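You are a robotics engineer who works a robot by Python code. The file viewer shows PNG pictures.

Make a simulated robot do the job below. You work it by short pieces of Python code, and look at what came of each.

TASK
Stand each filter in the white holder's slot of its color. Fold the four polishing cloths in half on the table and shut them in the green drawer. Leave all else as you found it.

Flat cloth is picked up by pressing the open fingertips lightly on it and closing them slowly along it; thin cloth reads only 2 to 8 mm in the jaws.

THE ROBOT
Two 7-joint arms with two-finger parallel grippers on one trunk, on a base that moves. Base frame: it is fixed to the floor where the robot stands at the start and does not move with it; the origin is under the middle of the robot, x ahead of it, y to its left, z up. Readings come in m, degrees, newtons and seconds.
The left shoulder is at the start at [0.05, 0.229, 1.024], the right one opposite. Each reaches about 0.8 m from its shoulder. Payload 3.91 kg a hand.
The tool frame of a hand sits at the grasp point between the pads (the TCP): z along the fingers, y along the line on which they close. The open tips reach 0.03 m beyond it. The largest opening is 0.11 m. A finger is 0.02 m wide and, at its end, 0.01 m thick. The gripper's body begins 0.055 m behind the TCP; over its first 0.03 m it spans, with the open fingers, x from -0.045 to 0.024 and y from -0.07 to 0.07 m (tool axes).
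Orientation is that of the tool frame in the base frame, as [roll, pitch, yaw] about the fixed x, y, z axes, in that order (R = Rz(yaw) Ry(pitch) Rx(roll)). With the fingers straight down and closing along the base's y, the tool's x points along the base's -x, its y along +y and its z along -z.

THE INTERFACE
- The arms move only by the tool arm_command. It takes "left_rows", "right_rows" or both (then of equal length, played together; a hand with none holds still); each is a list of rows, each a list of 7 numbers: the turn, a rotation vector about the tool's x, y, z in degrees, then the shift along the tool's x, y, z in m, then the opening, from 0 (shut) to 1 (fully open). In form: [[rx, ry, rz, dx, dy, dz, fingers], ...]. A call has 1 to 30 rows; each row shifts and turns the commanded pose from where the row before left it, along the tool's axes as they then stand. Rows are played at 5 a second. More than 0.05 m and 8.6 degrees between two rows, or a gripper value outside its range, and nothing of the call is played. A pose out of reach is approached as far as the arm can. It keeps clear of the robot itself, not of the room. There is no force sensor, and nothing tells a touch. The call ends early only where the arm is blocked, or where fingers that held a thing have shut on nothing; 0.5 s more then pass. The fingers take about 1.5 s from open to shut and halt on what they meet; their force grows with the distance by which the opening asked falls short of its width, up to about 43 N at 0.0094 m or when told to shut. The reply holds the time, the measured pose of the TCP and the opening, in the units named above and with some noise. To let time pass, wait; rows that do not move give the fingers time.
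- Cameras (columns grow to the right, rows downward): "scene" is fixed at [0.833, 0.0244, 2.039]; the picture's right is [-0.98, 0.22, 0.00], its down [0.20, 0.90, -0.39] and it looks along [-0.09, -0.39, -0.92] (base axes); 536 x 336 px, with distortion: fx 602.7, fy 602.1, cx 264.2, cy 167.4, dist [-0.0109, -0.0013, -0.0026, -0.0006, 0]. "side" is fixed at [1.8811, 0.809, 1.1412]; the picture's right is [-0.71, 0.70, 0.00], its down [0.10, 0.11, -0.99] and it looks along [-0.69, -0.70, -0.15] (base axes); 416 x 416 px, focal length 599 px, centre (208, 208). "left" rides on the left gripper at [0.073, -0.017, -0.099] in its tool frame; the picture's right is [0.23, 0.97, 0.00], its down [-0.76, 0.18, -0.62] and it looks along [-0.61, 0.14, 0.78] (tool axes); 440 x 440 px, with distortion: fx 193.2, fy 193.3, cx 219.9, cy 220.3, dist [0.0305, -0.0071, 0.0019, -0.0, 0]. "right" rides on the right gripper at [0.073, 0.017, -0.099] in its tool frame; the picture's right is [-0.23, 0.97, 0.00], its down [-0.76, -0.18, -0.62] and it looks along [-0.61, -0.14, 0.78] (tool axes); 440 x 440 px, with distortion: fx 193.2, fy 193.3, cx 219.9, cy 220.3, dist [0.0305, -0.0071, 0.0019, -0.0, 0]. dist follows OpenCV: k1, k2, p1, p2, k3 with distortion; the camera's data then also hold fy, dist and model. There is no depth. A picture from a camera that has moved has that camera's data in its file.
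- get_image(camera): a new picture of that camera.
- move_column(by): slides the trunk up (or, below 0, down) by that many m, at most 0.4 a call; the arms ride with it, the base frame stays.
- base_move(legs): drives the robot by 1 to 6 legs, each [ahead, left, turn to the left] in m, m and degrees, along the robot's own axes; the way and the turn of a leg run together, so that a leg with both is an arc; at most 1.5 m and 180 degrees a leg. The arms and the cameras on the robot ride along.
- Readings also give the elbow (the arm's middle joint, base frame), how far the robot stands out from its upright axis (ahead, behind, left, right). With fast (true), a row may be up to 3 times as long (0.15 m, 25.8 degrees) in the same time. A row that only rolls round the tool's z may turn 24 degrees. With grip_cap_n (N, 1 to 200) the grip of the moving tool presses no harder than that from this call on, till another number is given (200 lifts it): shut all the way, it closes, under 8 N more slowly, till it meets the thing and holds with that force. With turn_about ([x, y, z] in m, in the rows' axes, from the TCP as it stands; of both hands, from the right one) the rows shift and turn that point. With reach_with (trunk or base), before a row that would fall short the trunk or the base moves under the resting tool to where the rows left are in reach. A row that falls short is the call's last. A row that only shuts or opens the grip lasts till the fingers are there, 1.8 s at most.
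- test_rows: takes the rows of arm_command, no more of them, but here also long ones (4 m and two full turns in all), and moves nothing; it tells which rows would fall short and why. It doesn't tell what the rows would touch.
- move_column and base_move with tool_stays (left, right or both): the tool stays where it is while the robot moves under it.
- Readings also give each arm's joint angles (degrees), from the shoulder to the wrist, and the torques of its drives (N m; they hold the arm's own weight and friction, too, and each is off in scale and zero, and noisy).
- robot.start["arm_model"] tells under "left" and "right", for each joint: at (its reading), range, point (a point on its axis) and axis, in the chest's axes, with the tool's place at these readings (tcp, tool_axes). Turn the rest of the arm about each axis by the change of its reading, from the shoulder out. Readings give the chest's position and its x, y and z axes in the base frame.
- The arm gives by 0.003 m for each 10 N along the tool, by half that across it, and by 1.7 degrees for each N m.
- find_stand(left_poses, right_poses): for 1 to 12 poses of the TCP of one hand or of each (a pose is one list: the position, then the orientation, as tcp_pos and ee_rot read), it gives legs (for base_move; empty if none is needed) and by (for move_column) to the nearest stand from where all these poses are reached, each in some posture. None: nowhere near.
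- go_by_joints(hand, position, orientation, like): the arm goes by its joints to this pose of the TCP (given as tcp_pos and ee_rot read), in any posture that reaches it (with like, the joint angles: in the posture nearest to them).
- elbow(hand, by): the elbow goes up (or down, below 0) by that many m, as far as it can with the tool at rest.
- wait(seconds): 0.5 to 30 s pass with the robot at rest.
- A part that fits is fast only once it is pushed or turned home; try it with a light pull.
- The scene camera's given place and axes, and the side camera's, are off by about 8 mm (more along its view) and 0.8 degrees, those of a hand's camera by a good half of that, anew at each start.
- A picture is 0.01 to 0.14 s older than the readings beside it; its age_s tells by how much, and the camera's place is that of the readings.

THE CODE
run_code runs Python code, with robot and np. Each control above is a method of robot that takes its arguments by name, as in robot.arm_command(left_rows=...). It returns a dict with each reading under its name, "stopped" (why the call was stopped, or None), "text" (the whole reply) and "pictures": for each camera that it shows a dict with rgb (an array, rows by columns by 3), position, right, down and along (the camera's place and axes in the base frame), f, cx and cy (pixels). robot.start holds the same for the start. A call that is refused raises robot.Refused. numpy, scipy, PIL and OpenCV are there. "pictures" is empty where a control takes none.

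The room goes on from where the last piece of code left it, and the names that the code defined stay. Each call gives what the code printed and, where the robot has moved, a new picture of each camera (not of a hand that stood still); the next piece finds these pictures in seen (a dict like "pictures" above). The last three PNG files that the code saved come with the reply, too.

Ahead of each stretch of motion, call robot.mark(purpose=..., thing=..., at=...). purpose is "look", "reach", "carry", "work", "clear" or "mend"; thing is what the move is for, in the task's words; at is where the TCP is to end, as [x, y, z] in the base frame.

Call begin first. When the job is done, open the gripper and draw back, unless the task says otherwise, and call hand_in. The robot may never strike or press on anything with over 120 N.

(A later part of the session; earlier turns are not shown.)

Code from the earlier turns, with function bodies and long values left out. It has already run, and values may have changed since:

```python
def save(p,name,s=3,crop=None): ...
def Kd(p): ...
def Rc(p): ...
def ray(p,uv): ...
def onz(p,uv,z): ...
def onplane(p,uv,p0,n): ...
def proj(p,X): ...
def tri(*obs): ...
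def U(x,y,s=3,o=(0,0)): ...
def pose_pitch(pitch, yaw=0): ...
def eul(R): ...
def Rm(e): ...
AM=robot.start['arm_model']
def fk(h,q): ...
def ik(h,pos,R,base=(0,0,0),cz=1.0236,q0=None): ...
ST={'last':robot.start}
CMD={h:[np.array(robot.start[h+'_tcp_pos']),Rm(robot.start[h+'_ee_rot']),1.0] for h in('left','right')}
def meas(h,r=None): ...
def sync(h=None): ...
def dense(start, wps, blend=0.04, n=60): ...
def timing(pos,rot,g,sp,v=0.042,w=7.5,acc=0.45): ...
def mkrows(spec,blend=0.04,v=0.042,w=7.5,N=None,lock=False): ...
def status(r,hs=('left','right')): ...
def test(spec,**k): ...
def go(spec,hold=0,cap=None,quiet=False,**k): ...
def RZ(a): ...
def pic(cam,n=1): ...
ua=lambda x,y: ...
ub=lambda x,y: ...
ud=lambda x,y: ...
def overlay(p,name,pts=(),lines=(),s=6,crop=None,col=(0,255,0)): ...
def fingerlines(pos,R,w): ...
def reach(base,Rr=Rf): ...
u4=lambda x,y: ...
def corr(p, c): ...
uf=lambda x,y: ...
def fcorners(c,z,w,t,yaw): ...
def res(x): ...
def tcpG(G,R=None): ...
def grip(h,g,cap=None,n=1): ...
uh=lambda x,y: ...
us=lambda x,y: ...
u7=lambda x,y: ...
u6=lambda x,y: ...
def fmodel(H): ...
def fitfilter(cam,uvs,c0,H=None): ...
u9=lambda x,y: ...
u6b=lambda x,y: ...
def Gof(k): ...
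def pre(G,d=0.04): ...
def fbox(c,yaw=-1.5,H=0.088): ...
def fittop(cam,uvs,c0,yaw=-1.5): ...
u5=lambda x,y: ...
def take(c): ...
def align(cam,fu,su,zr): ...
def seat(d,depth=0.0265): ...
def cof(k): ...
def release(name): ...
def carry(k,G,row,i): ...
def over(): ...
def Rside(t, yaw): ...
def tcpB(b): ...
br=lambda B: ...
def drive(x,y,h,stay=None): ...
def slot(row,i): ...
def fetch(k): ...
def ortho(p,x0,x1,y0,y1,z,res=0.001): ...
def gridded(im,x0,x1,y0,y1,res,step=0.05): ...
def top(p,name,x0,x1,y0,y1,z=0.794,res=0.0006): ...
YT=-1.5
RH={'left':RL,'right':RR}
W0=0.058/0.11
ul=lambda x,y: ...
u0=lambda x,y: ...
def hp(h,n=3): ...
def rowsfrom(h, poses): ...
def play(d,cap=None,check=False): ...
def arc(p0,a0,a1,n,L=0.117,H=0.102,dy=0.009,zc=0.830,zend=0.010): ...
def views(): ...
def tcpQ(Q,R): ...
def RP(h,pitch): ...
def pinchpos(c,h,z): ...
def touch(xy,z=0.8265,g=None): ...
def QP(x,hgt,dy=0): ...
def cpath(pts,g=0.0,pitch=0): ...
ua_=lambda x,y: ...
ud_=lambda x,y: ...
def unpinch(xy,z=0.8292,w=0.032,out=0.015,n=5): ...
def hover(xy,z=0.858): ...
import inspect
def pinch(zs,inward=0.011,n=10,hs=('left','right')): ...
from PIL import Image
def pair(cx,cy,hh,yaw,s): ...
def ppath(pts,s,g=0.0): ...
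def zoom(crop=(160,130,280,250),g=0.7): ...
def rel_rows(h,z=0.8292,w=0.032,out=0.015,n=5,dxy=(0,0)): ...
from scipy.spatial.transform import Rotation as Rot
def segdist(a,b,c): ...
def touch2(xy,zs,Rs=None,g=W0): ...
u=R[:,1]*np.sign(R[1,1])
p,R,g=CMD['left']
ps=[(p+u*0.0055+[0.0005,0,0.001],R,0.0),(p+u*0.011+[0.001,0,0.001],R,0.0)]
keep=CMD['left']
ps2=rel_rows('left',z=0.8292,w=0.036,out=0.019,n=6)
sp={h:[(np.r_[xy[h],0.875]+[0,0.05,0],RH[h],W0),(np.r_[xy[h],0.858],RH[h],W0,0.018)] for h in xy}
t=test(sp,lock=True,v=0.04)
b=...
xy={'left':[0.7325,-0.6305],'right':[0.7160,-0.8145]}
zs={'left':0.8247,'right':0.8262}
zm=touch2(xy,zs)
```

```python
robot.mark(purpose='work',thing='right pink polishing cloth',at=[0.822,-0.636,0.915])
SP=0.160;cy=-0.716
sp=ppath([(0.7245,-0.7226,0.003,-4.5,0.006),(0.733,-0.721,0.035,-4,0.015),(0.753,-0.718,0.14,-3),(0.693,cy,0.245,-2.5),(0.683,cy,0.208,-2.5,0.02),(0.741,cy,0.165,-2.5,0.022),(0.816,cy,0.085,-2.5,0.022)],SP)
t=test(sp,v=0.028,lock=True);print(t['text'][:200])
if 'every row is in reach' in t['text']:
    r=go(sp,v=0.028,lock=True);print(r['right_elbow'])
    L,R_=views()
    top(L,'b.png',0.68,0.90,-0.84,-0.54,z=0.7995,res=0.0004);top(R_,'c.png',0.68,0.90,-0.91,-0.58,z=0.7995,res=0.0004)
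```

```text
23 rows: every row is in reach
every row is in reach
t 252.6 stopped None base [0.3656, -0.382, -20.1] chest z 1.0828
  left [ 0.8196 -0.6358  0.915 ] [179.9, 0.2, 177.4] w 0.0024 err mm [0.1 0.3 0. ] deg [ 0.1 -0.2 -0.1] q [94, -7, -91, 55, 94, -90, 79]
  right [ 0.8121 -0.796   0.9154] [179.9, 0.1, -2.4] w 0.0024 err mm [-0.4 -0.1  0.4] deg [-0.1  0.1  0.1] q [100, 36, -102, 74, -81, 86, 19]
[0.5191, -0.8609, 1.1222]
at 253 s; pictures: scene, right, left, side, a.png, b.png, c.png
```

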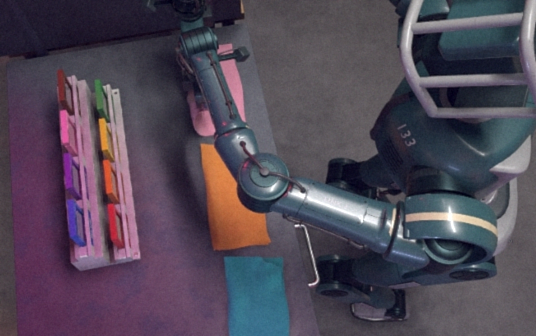

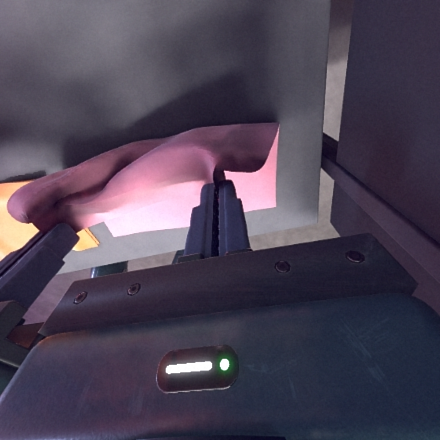

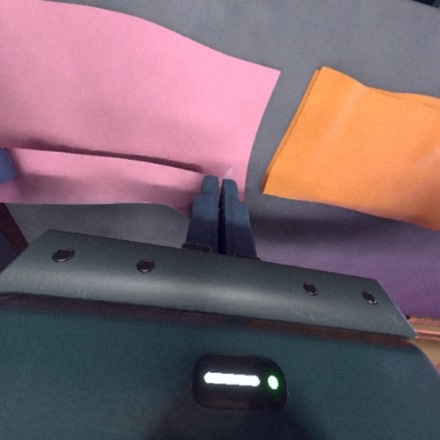

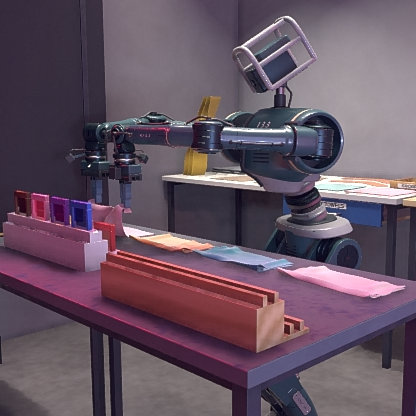

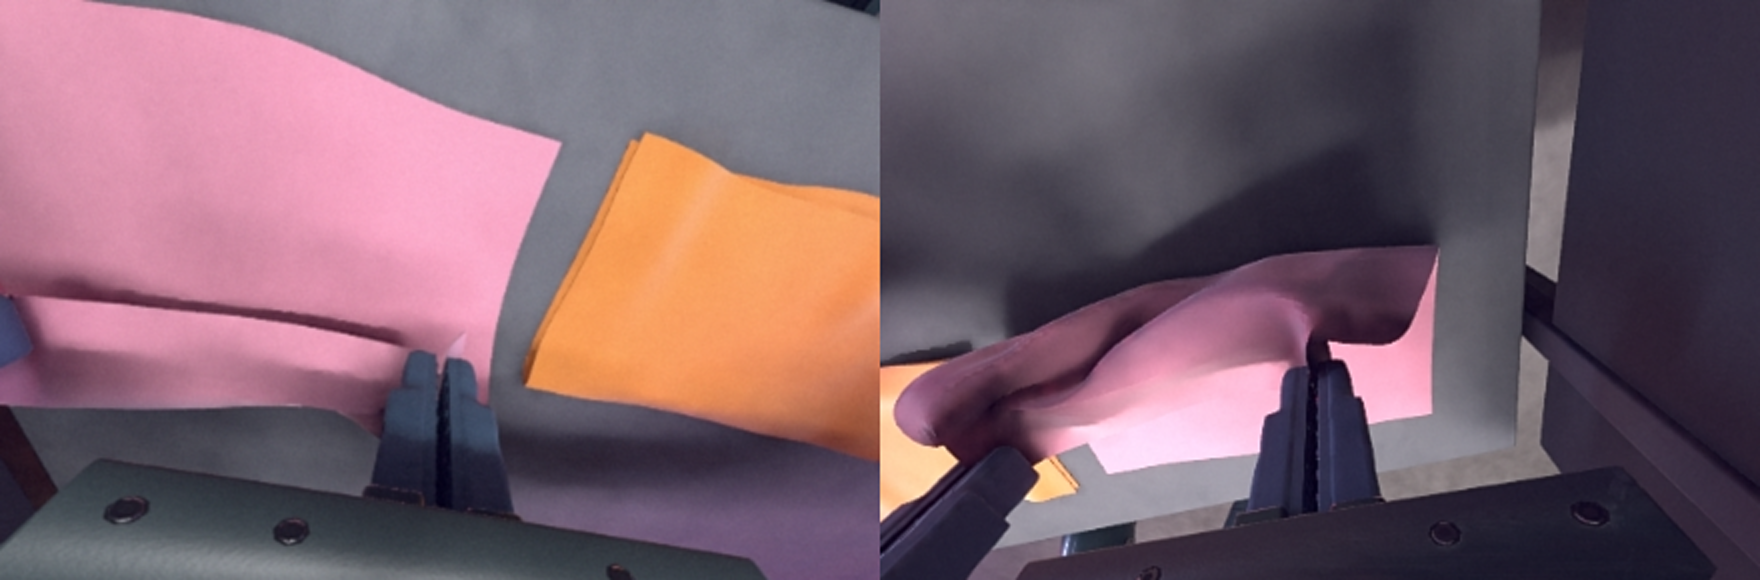

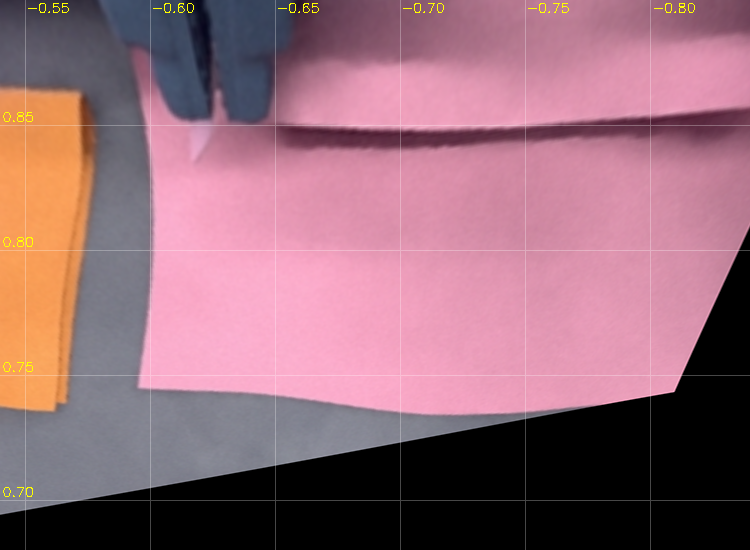

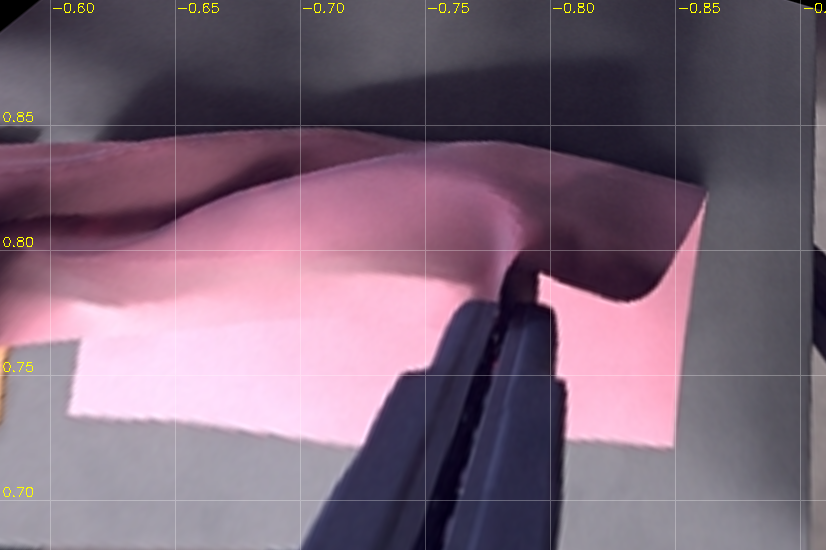

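```python
robot.mark(purpose='work',thing='right pink polishing cloth',at=[0.7495,-0.645,0.836])
sp=ppath([(0.807,-0.720,0.052,-4.5),(0.775,-0.722,0.028,-5.8)],0.161)
s2=ppath([(0.7435,-0.722,0.021,-5.8,0.012),(0.7425,-0.722,0.018,-5.8,0.004)],0.1635)
P=pair(0.7413,-0.7225,0.006,-5.8,0.1532)
for h in sp: sp[h]+=s2[h]+[(P[h][0],P[h][1],0.0,0.005)]
t=test(sp,v=0.016,lock=True,blend=0.004);print(t['text'][:200])
if 'every row is in reach' in t['text']:
    r=go(sp,v=0.016,lock=True,blend=0.004)
    zoom(g=0.6)
    top(hp('left'),'b.png',0.68,0.88,-0.79,-0.55,z=0.7995,res=0.0003);top(hp('right'),'c.png',0.68,0.88,-0.90,-0.66,z=0.7995,res=0.0003)
```

```text
13 rows: every row is in reach
every row is in reach
t 255.6 stopped None base [0.3656, -0.382, -20.1] chest z 1.0835
  left [ 0.7494 -0.6465  0.8355] [179.9, 0.2, 174.2] w 0.0024 err mm [ 0.4 -0.2 -0.5] deg [ 0.1 -0.2  0. ] q [86, -8, -96, 66, 89, -83, 89]
  right [ 0.7332 -0.7986  0.8366] [179.8, -0.2, -5.7] w 0.0024 err mm [-0.4  0.1  0.6] deg [-0.2 -0.2  0.1] q [95, 50, -107, 95, -88, 76, 30]
at 256 s; pictures: scene, right, left, side, a.png, b.png, c.png
```

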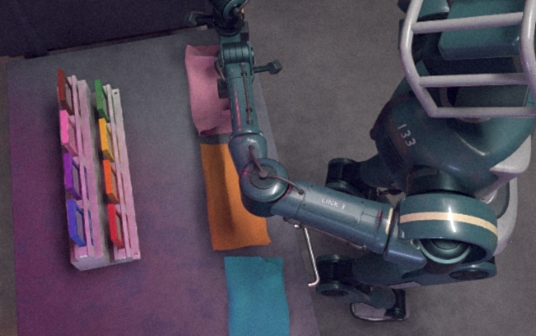

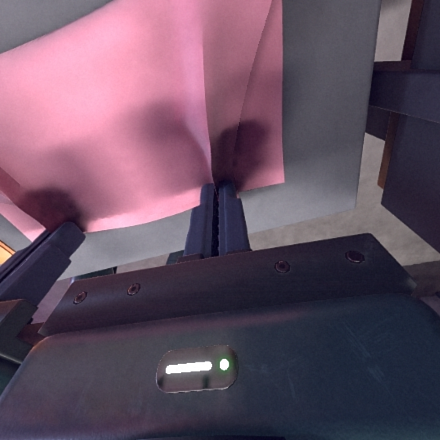

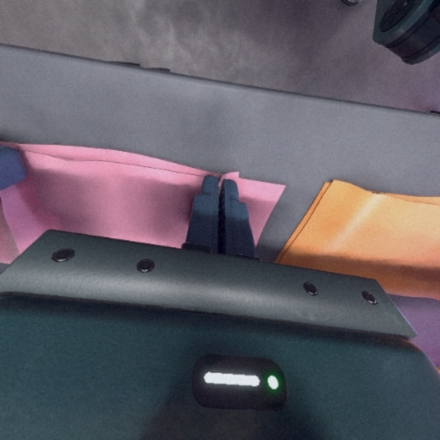

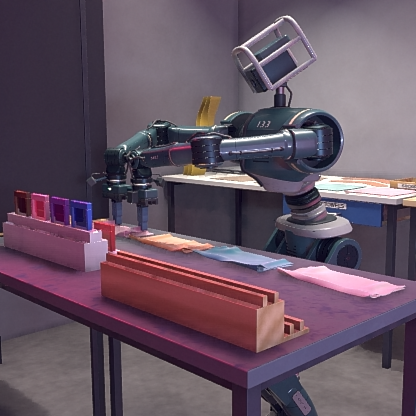

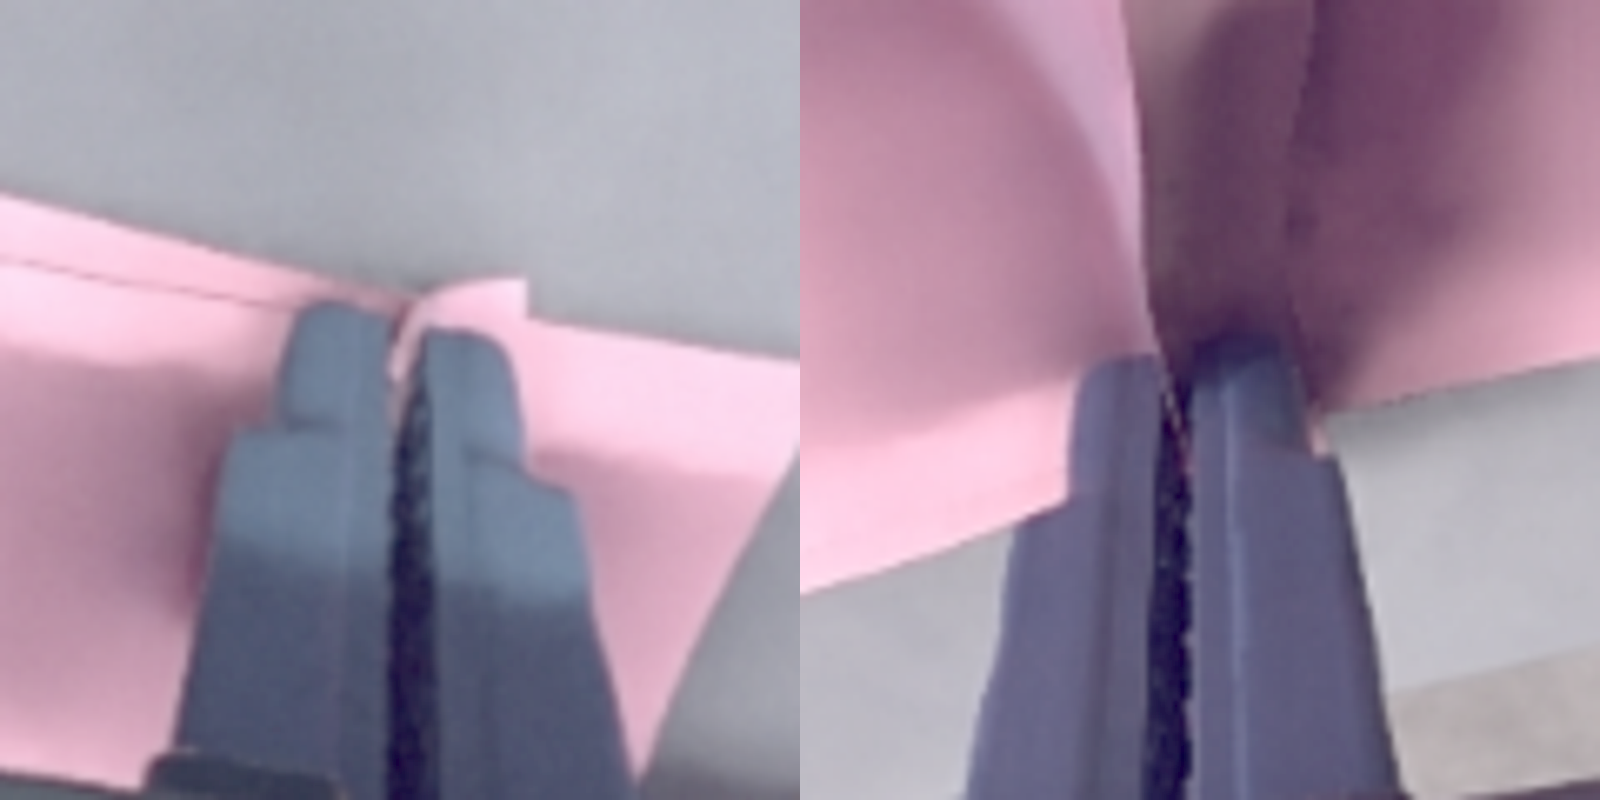

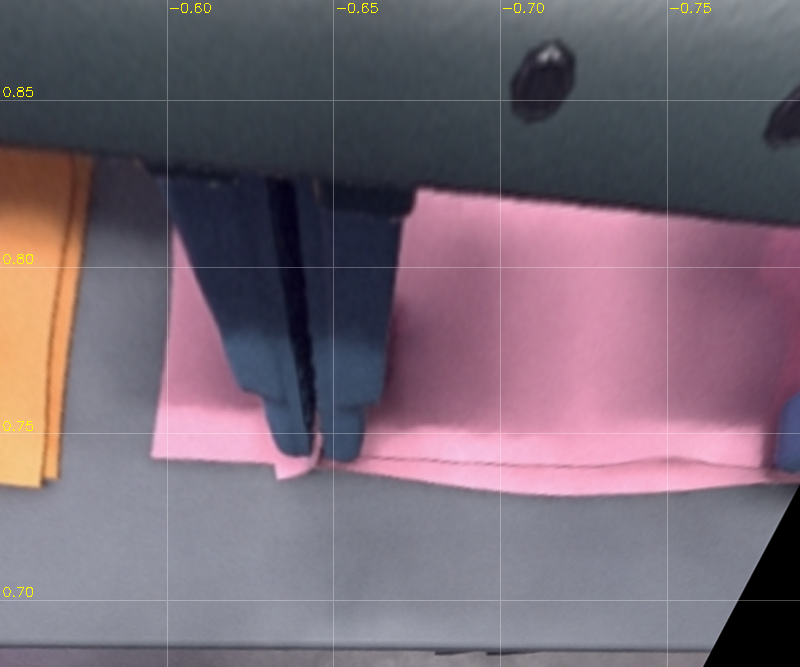

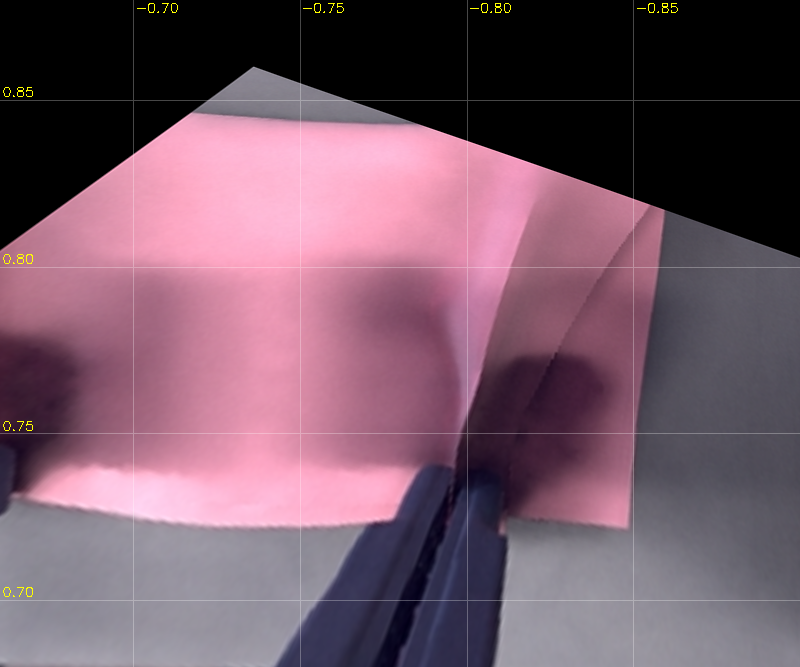

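```python
pl=rel_rows('left',z=0.8292,w=0.036,out=0.018,n=6,dxy=(-0.001,0.002))
pr=rel_rows('right',z=0.8297,w=0.038,out=0.016,n=6,dxy=(-0.001,-0.0005))
r=play({'left':pl,'right':pr},check=True)
top(hp('left'),'b.png',0.68,0.90,-0.82,-0.53,z=0.7995,res=0.0003);top(hp('right'),'c.png',0.68,0.88,-0.90,-0.62,z=0.7995,res=0.0003)
```

```text
t 263.6 stopped None base [0.3656, -0.382, -20.1] chest z 1.0821
  left [ 0.75   -0.6264  0.8792] [-179.7, 0.0, 174.1] w 0.036 err mm [ 0.1 -0.  -0. ] deg [-0.3  0.  -0.1] q [91, -4, -94, 74, 93, -86, 91]
  right [ 0.7303 -0.8152  0.8807] [180.0, 0.0, -6.1] w 0.0374 err mm [-0.6 -0.1  1. ] deg [-0.   0.  -0.3] q [100, 52, -106, 94, -84, 82, 27]
at 264 s; pictures: scene, right, left, side, b.png, c.png
```

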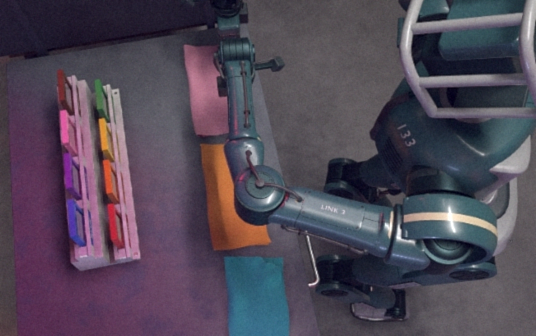

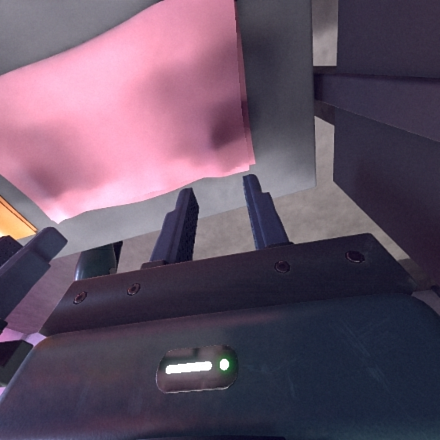

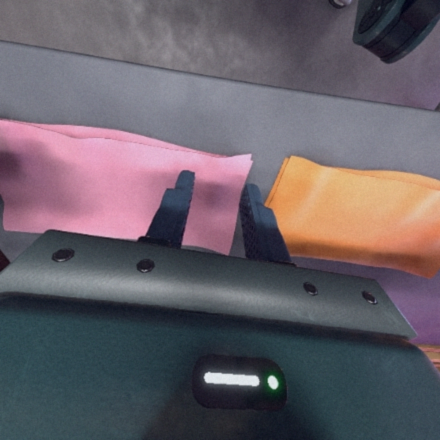

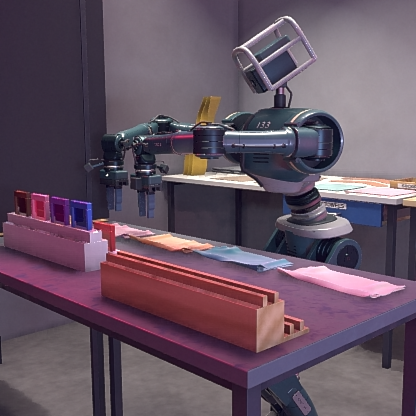

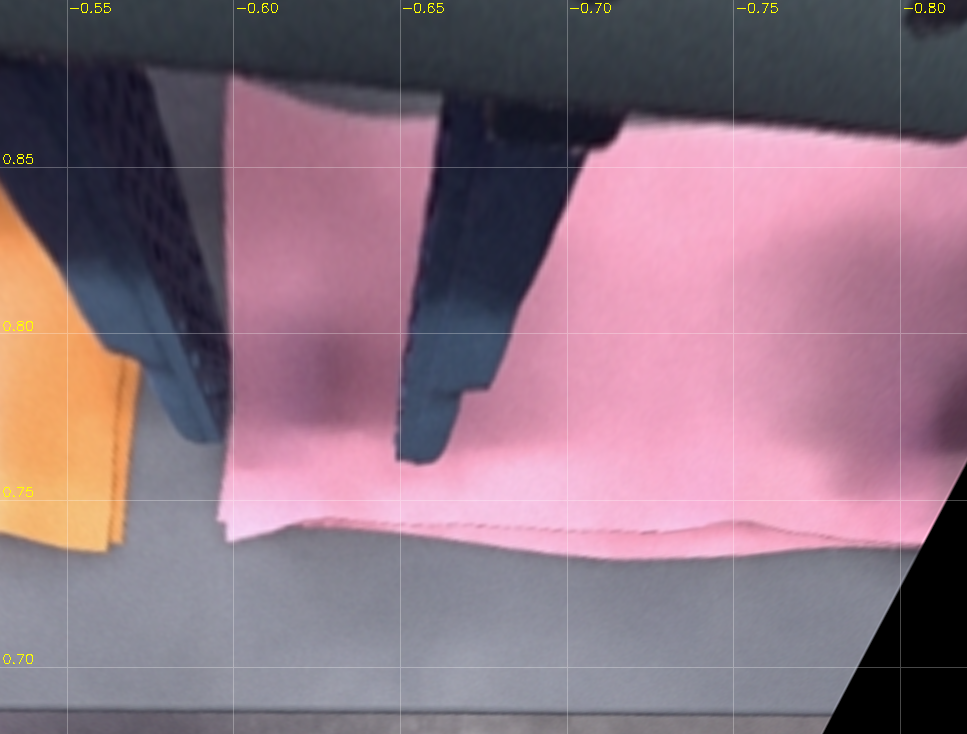

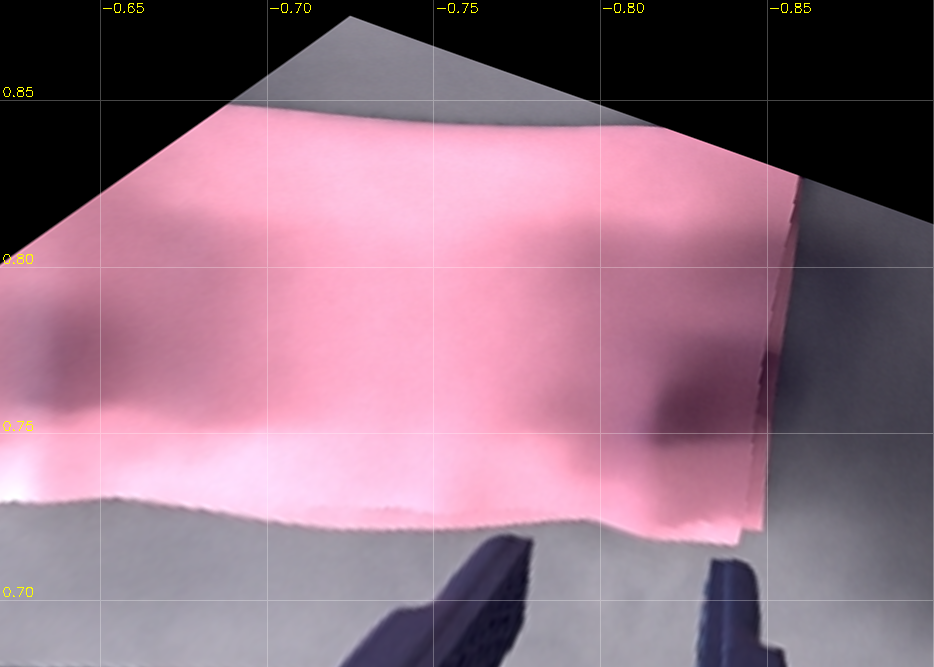

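```python
print(ST['last']['trunk travel left (down, up)'],ST['last']['stands out'],ST['last']['chest position'])
S=pic('scene',6);sd=pic('side',6)
def gam(p,name,s,crop,g=0.55):
    A=Image.fromarray(p['rgb'].astype(np.uint8)).crop(crop);A=A.resize((A.width*s,A.height*s),Image.BICUBIC)
    Image.fromarray((255*(np.array(A)/255.)**g).astype(np.uint8)).save(name)
gam(S,'a.png',4,(280,60,536,336));gam(sd,'b.png',6,(250,160,416,300))
gam(hp('right',5),'c.png',3,(0,0,440,300))
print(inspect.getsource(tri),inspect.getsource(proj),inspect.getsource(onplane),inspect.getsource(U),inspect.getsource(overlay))
```

```text
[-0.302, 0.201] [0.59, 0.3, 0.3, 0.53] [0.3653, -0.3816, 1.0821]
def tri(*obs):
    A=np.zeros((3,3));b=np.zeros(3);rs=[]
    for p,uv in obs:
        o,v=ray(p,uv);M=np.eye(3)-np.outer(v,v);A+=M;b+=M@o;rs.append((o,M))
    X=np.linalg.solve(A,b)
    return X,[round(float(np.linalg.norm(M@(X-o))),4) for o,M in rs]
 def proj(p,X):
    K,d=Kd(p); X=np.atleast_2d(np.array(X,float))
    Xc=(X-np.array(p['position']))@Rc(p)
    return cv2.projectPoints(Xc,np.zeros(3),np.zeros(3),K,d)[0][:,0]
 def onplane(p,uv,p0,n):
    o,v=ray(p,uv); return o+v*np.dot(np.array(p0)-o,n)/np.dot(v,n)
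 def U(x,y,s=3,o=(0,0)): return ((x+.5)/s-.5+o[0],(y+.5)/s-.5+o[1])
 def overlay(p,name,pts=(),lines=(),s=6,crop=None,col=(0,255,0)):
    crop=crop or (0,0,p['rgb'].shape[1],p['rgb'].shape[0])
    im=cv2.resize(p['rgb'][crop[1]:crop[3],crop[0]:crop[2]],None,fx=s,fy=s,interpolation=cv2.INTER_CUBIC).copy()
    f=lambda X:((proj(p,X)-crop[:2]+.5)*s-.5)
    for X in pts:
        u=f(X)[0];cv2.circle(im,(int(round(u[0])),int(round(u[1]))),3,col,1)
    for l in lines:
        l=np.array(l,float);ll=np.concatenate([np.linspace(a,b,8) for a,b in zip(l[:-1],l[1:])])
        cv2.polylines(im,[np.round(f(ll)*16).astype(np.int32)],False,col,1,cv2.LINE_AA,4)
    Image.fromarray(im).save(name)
at 264 s; pictures: a.png, b.png, c.png
```

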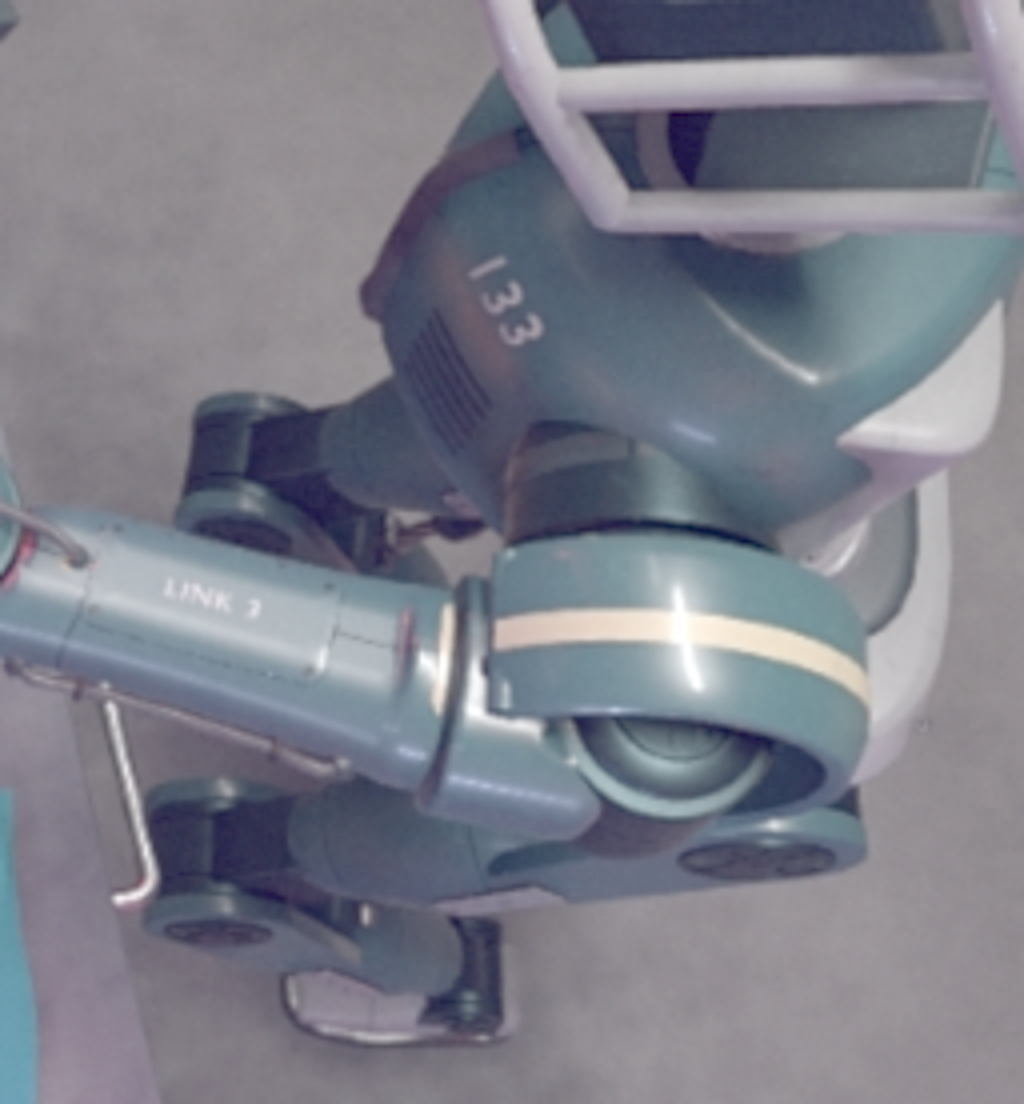

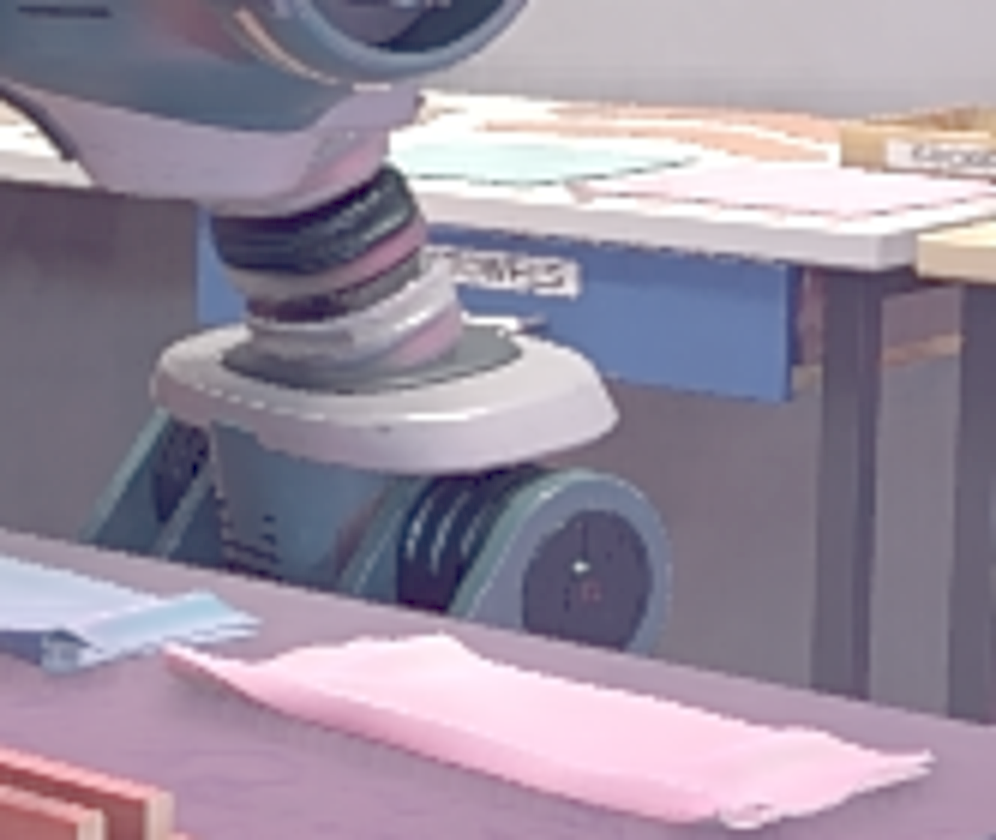

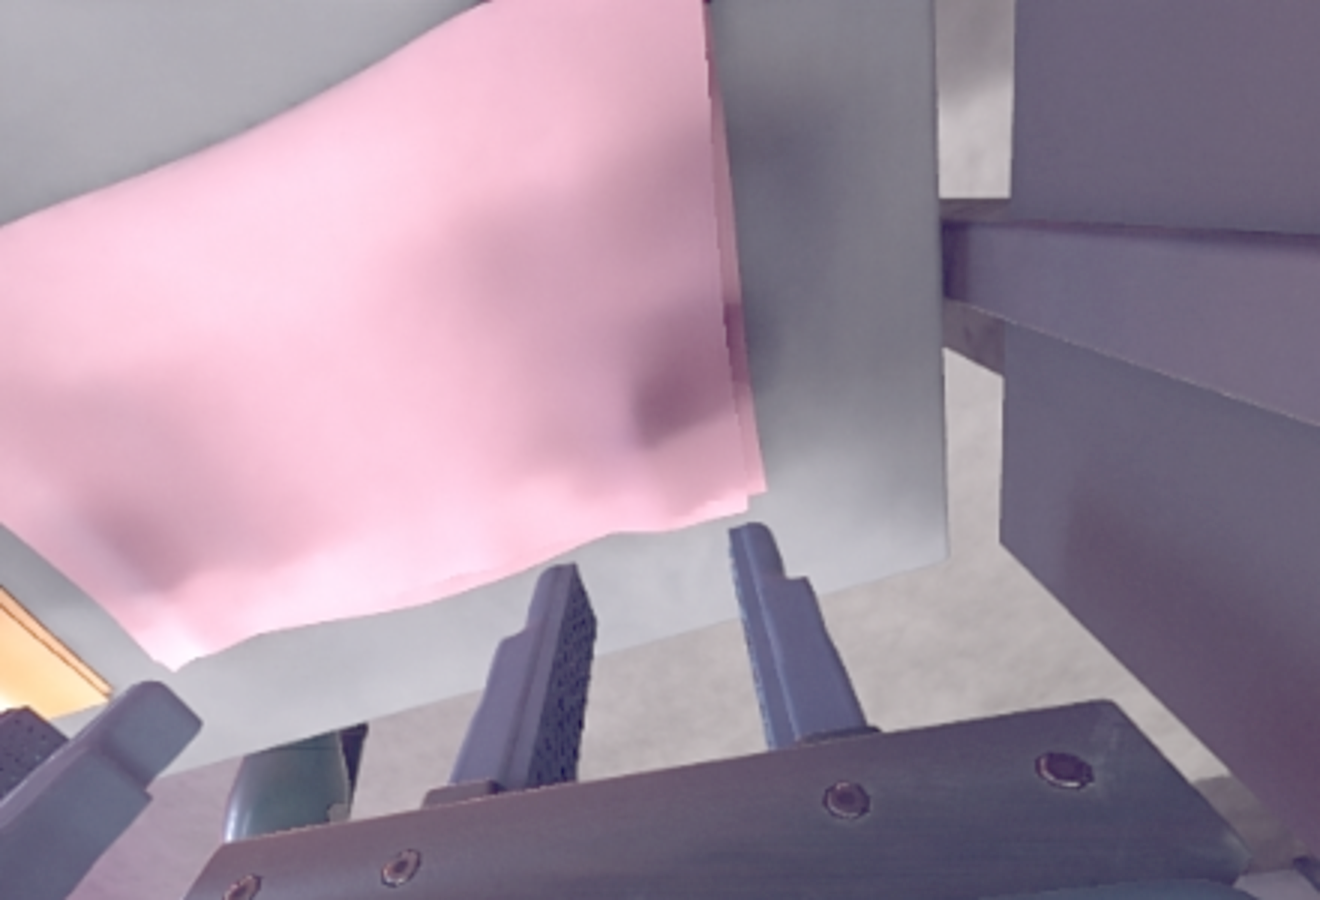

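```python
X,e=tri((S,U(757,860,4,(280,60))),(sd,U(587,582,6,(250,160))));print('hip',X,e,RZ(20.1)@(X-[0.3656,-0.382,0]))
cur=hp('right',3)
for nm,p_,uvs in(('cur',cur,[U(1000,543),U(1280,840)]),('hover',b,[(358,187),(430,253)]),('lay',R_,[(332,222),(345,238)])):
    for uv in uvs:
        o,v=ray(p_,uv);print(nm,np.round(o,3),'dir',np.round(v[:2]/np.linalg.norm(v[:2]),3),'x at y=-0.92,-0.94,-0.96:',[round(o[0]+v[0]*(y-o[1])/v[1],3) for y in(-0.92,-0.94,-0.96)])
print(tri((cur,U(1000,543)),(b,(358,187)),(R_,(332,222))))
# post edges
for nm,p_,uvs in(('cur',cur,[U(1300,235),U(1300,420)]),('hover',b,[(435,53),(435,107)])):
    for uv in uvs:
        o,v=ray(p_,uv);print(nm,'post x at y=-0.90,-0.92,-0.94:',[round(o[0]+v[0]*(y-o[1])/v[1],3) for y in(-0.90,-0.92,-0.94)])
gam(R_,'c.png',3,(0,0,440,300))
```

```text
hip [ 0.3208 -0.1724  0.7208] [0.0041, 0.0041] [-0.1141  0.1814  0.7208]
cur [ 0.803 -0.841  0.979] dir [-0.853 -0.522] x at y=-0.92,-0.94,-0.96: [np.float64(0.674), np.float64(0.641), np.float64(0.608)]
cur [ 0.803 -0.841  0.979] dir [-0.859 -0.512] x at y=-0.92,-0.94,-0.96: [np.float64(0.67), np.float64(0.637), np.float64(0.603)]
hover [ 0.794 -0.823  0.957] dir [-0.77  -0.638] x at y=-0.92,-0.94,-0.96: [np.float64(0.676), np.float64(0.652), np.float64(0.628)]
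hover [ 0.794 -0.823  0.957] dir [-0.775 -0.633] x at y=-0.92,-0.94,-0.96: [np.float64(0.675), np.float64(0.65), np.float64(0.626)]
lay [ 0.886 -0.817  1.014] dir [-0.897 -0.442] x at y=-0.92,-0.94,-0.96: [np.float64(0.678), np.float64(0.638), np.float64(0.597)]
lay [ 0.886 -0.817  1.014] dir [-0.895 -0.447] x at y=-0.92,-0.94,-0.96: [np.float64(0.681), np.float64(0.641), np.float64(0.601)]
(array([ 0.682 , -0.9162,  0.8095]), [0.0015, 0.0007, 0.0021])
cur post x at y=-0.90,-0.92,-0.94: [np.float64(0.777), np.float64(0.769), np.float64(0.76)]
cur post x at y=-0.90,-0.92,-0.94: [np.float64(0.76), np.float64(0.746), np.float64(0.732)]
hover post x at y=-0.90,-0.92,-0.94: [np.float64(0.775), np.float64(0.77), np.float64(0.765)]
hover post x at y=-0.90,-0.92,-0.94: [np.float64(0.758), np.float64(0.748), np.float64(0.739)]
at 264 s; pictures: c.png
```

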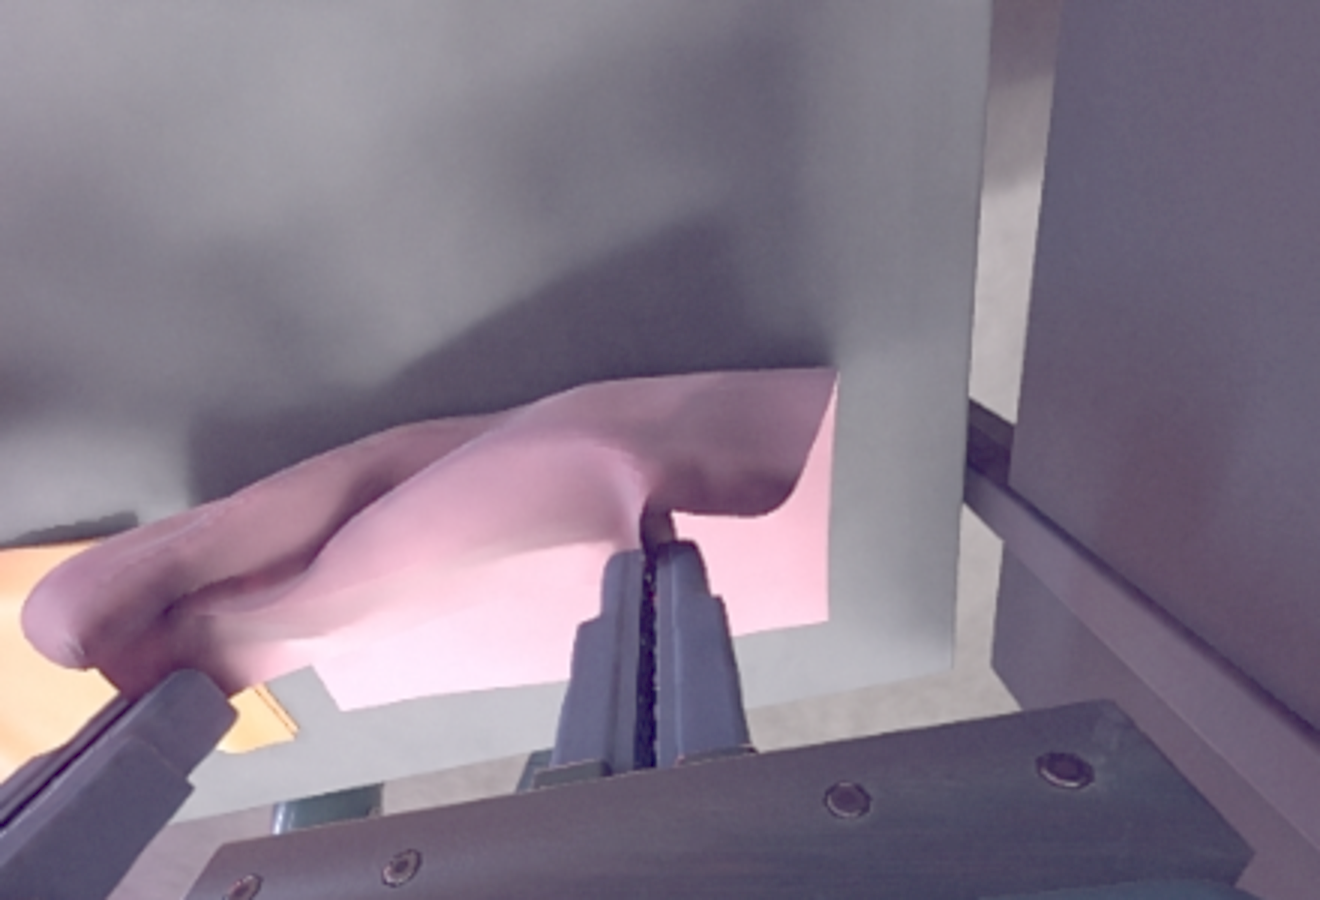

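```python
for uv in [(164,177),(250,184),(396,200),(415,200)]: print(uv,onz(sd,uv,0.795))
def Rhandle(pitch,side=1,yaw=YT):
    z=np.array([np.cos(np.radians(pitch)),0,-np.sin(np.radians(pitch))]);x=np.array([0,side,0.]);return RZ(yaw)@np.c_[x,np.cross(z,x),z]
BAR=np.array([0.657,-0.302,0.715])
for base in [(0.15,-0.50,0),(0.17,-0.52,0),(0.17,-0.52,-8)]:
  for side in(1,-1):
    q0=[91,-4,-94,74,93,-86,91];print(base,side)
    Rg=Rhandle(12,side)
    for d in(-0.08,0,-0.12,-0.23):
        p=BAR-0.014*Rg[:,2]+RZ(YT)@[d,0,0]
        q,e=ik('left',p,Rg,base,1.083,q0);q0=q
        pts=[RZ(base[2])@p_+[base[0],base[1],1.083] for p_ in fk('left',q)[2]]
        print('  ',d,round(e,1),np.round(q).astype(int).tolist(),np.round(pts[3],2))
print(AM['left']['range'])
```

```text
(164, 177) [-0.4178 -1.8981  0.795 ]
(250, 184) [-0.4951 -1.287   0.795 ]
(396, 200) [-0.4685 -0.4334  0.795 ]
(415, 200) [-0.5263 -0.3765  0.795 ]
(0.15, -0.5, 0) 1
   -0.08 0.0 [70, 35, -144, 113, -34, -95, 48] [ 0.44 -0.1   0.98]
   0 0.0 [74, 33, -140, 102, -29, -82, 50] [ 0.45 -0.11  1.  ]
   -0.12 0.0 [66, 37, -144, 117, -39, -100, 45] [ 0.43 -0.09  0.96]
   -0.23 0.0 [49, 41, -143, 123, -56, -112, 36] [ 0.37 -0.08  0.91]
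(0.15, -0.5, 0) -1
   -0.08 0.0 [-27, -9, 2, 113, 35, -10, 47] [ 0.08 -0.32  0.8 ]
   0 0.0 [-11, -13, 6, 102, 31, -15, 47] [ 0.16 -0.34  0.78]
   -0.12 0.0 [-34, -6, 0, 117, 35, -6, 49] [ 0.04 -0.3   0.82]
   -0.23 0.0 [-54, 5, -7, 123, 35, 12, 55] [-0.04 -0.25  0.89]
(0.17, -0.52, 0) 1
   -0.08 0.0 [68, 40, -144, 115, -40, -95, 47] [ 0.44 -0.1   0.98]
   0 0.0 [73, 38, -140, 105, -33, -83, 49] [ 0.46 -0.11  0.99]
   -0.12 0.0 [63, 42, -144, 119, -45, -100, 44] [ 0.42 -0.09  0.96]
   -0.23 0.0 [46, 46, -144, 123, -61, -112, 36] [ 0.37 -0.08  0.91]
(0.17, -0.52, 0) -1
   -0.08 0.0 [-30, -5, 3, 115, 39, -9, 47] [ 0.08 -0.32  0.81]
   0 0.0 [-15, -9, 7, 105, 35, -15, 47] [ 0.16 -0.34  0.78]
   -0.12 0.0 [-38, -1, 0, 119, 39, -3, 50] [ 0.04 -0.3   0.83]
   -0.23 0.0 [-58, 10, -6, 123, 37, 17, 56] [-0.03 -0.24  0.9 ]
(0.17, -0.52, -8) 1
   -0.08 0.0 [64, 48, -144, 118, -42, -100, 48] [ 0.47 -0.11  0.97]
   0 0.0 [70, 47, -140, 109, -36, -87, 50] [ 0.48 -0.11  0.99]
   -0.12 0.0 [58, 49, -144, 121, -47, -106, 45] [ 0.45 -0.1   0.96]
   -0.23 0.0 [31, 53, -132, 123, -68, -112, 35] [ 0.37 -0.07  0.91]
(0.17, -0.52, -8) -1
   -0.08 0.0 [-36, -6, 8, 118, 45, -5, 45] [ 0.08 -0.31  0.82]
   0 0.0 [-20, -10, 14, 109, 39, -14, 46] [ 0.16 -0.34  0.79]
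   -0.12 0.0 [-41, -20, 17, 121, 90, -18, -7] [ 0.06 -0.38  0.85]
   -0.23 0.0 [-62, -20, 13, 123, 136, -26, -49] [-0.01 -0.37  0.93]
[[-66.0, 170.0], [-23.0, 147.0], [-147.0, 147.0], [2.0, 144.0], [-164.0, 164.0], [-115.0, 115.0], [-172.0, 172.0]]
at 264 s; pictures: none, as the robot has not moved
```

```python
def virt(base):
    b=ST['last']['robot x, y, heading'];M=RZ(b[2]-base[2])
    return lambda p,R:(M@(np.array(p)-[base[0],base[1],0])+[b[0],b[1],0],M@R)
for base in [(0.15,-0.50,0),(0.15,-0.52,-8)]:
  f=virt(base)
  for side in(1,-1):
    Rg=Rhandle(12,side)
    sp={'left':[f(BAR-0.014*Rg[:,2]+RZ(YT)@[d,0,0],Rg)+(0.4,) for d in(-0.08,0,-0.23)]}
    rows,end,N=mkrows(sp,v=0.045)
    t=robot.test_rows(**{k:v[:30] for k,v in rows.items()});print(base,side,N,t['text'][:400])
```

```text
(0.15, -0.5, 0) 1 25 left hand would fall short: row 25 (row 25: the arm would meet the robot's body; short by 0.01 m and 0.0 degrees; the last pose is in reach with the trunk moved by -0.05 m; with reach_with the robot looks for a place from which the rows are in reach)
(0.15, -0.5, 0) -1 22 left hand would fall short: row 22 (row 22: the arm would meet the robot's body; short by 0.011 m and 0.0 degrees; the last pose is in reach with the trunk moved by -0.05 m; with reach_with the robot looks for a place from which the rows are in reach)
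(0.15, -0.52, -8) 1 24 every row is in reach
(0.15, -0.52, -8) -1 23 every row is in reach
at 264 s; pictures: scene, side
```

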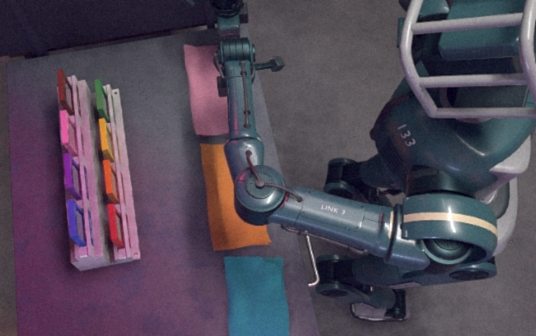

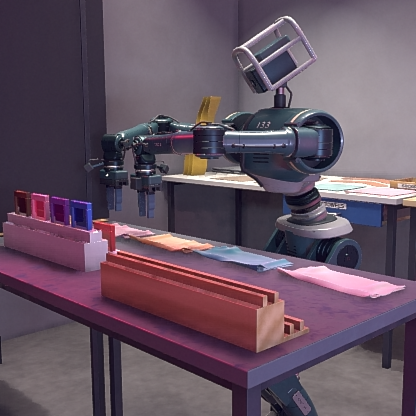

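```python
def drive2(pts,stay=None):
    b=list(ST['last']['robot x, y, heading']);legs=[]
    for x,y,h in pts:
        th=h-b[2];leg=RZ(-b[2]-th/2)@np.array([x-b[0],y-b[1],0])/np.sinc(th/360)
        legs.append([float(leg[0]),float(leg[1]),float(th)]);b=[x,y,h]
    r=robot.base_move(legs=legs,**({'tool_stays':stay} if stay else {}));ST['last']=r;sync();status(r)
    if r['stopped']: print(r['text'])
    return r
robot.mark(purpose='reach',thing='green drawer handle',at=[0.643,-0.302,0.718])
r=drive2([(0.21,-0.42,-12),(0.13,-0.51,-10)]);print(r['right_elbow'])
Rg=Rhandle(12,-1)
RS=RH['left'].copy()   # standard vertical orientation, now for both hands
pr,Rr,gr=CMD['right']
Rmid=Rot.from_matrix(Rr)*Rot.from_rotvec([0,0,np.radians(-88)]);Rend=RZ(-3)@RS
print(np.degrees((Rot.from_matrix(Rr).inv()*Rot.from_matrix(Rend)).as_rotvec()))
for side in(1,-1):
    Rg=Rhandle(12,side)
    sp={'left':[(BAR-0.014*Rg[:,2]+RZ(YT)@[d,0,0],Rg,0.38) for d in(-0.075,0,-0.26)]}
    rows,end,N=mkrows(sp,v=0.045)
    t=robot.test_rows(**{k:v[:30] for k,v in rows.items()});print(side,N,t['text'][:400])
```

```text
t 266.3 stopped None base [0.1294, -0.5099, -10.0] chest z 1.0819
  left [ 0.55   -0.6837  0.8792] [179.9, 0.1, -175.8] w 0.036 err mm [0. 0. 0.] deg [0. 0. 0.] q [92, -4, -94, 73, 92, -86, 91]
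  right [ 0.5639 -0.8723  0.8805] [179.9, 0.1, 4.0] w 0.0374 err mm [0. 0. 0.] deg [0. 0. 0.] q [100, 52, -106, 94, -84, 82, 27]
[0.299, -1.008, 1.113]
[  -0.1385    0.1608 -171.4998]
1 25 every row is in reach
-1 24 left hand would fall short: row 20, 21, 22, 23, 24 (row 20: the arm would meet the robot's body; short by 0.004 m and 0.0 degrees; no clear posture reaches the last pose from here; it does with the base -0.1 m ahead and 0.0 to the left; it does with the tool turned by [-3.0, 0.0, -15.0] degrees about the base axes; with reach_with the robot looks for a place from which the rows are in reach)
at 266 s; pictures: scene, right, left, side
```

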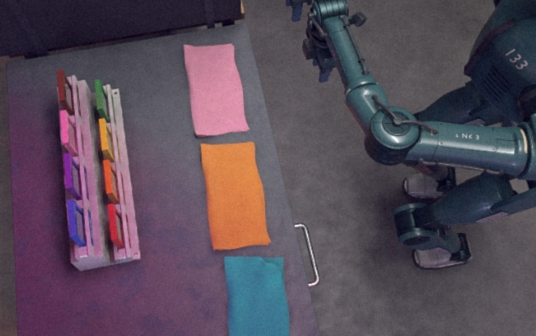

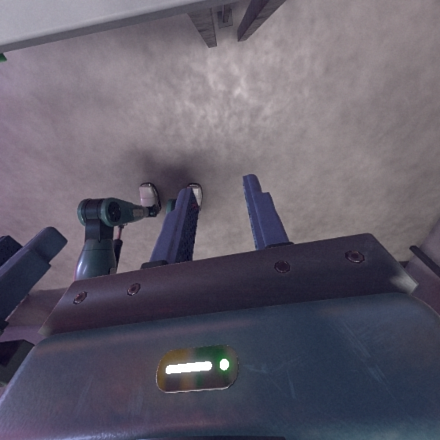

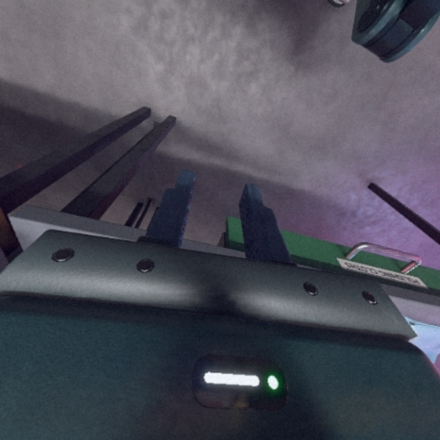

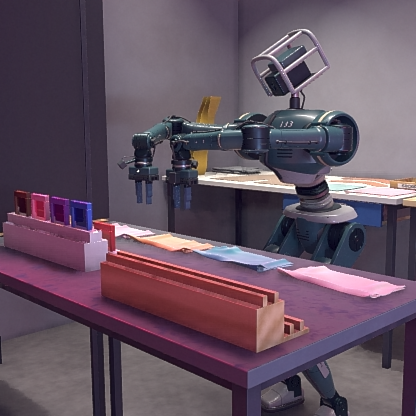

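```python
S0=pic('scene',8);top(S0,'c.png',0.62,0.95,-0.92,-0.1,z=0.803,res=0.0006)
La=hp('left',4)
Rg=Rhandle(12,1)
pre=BAR-0.014*Rg[:,2]+RZ(YT)@[-0.07,0,0]
sp={'left':[(pre,Rg,0.38)],'right':[(np.array([0.568,-0.80,0.892]),Rmid.as_matrix(),W0),(np.array([0.571,-0.73,0.90]),RZ(-1)@RS,W0)]}
rows,end,N=mkrows(sp,v=0.045);print(N)
# the right hand's roll may go faster than 7.5 deg a row only as a pure roll; keep plain rows
t=test(sp,v=0.045,w=8.3)
if 'every row is in reach' in t['text']:
    r=go(sp,v=0.045,w=8.3)
    Lb=hp('left',5);gam(Lb,'a.png',3,(0,0,440,300),0.7)
```

```text
26
23 rows: every row is in reach
t 271.9 stopped None base [0.1291, -0.5102, -10.0] chest z 1.0815
  left [ 0.5728 -0.2998  0.7183] [101.8, -0.1, 88.7] w 0.042 err mm [-0.5  0.   0.4] deg [ 0.1 -0.2  0.2] q [71, 45, -146, 114, -34, -97, 52]
  right [ 0.571  -0.7311  0.8997] [-179.9, -0.1, 177.6] w 0.057 err mm [ 0.  -1.1 -0.3] deg [-0.1  0.1  0.1] q [98, 36, -99, 97, -84, 85, -126]
at 272 s; pictures: scene, right, left, side, c.png, a.png
```

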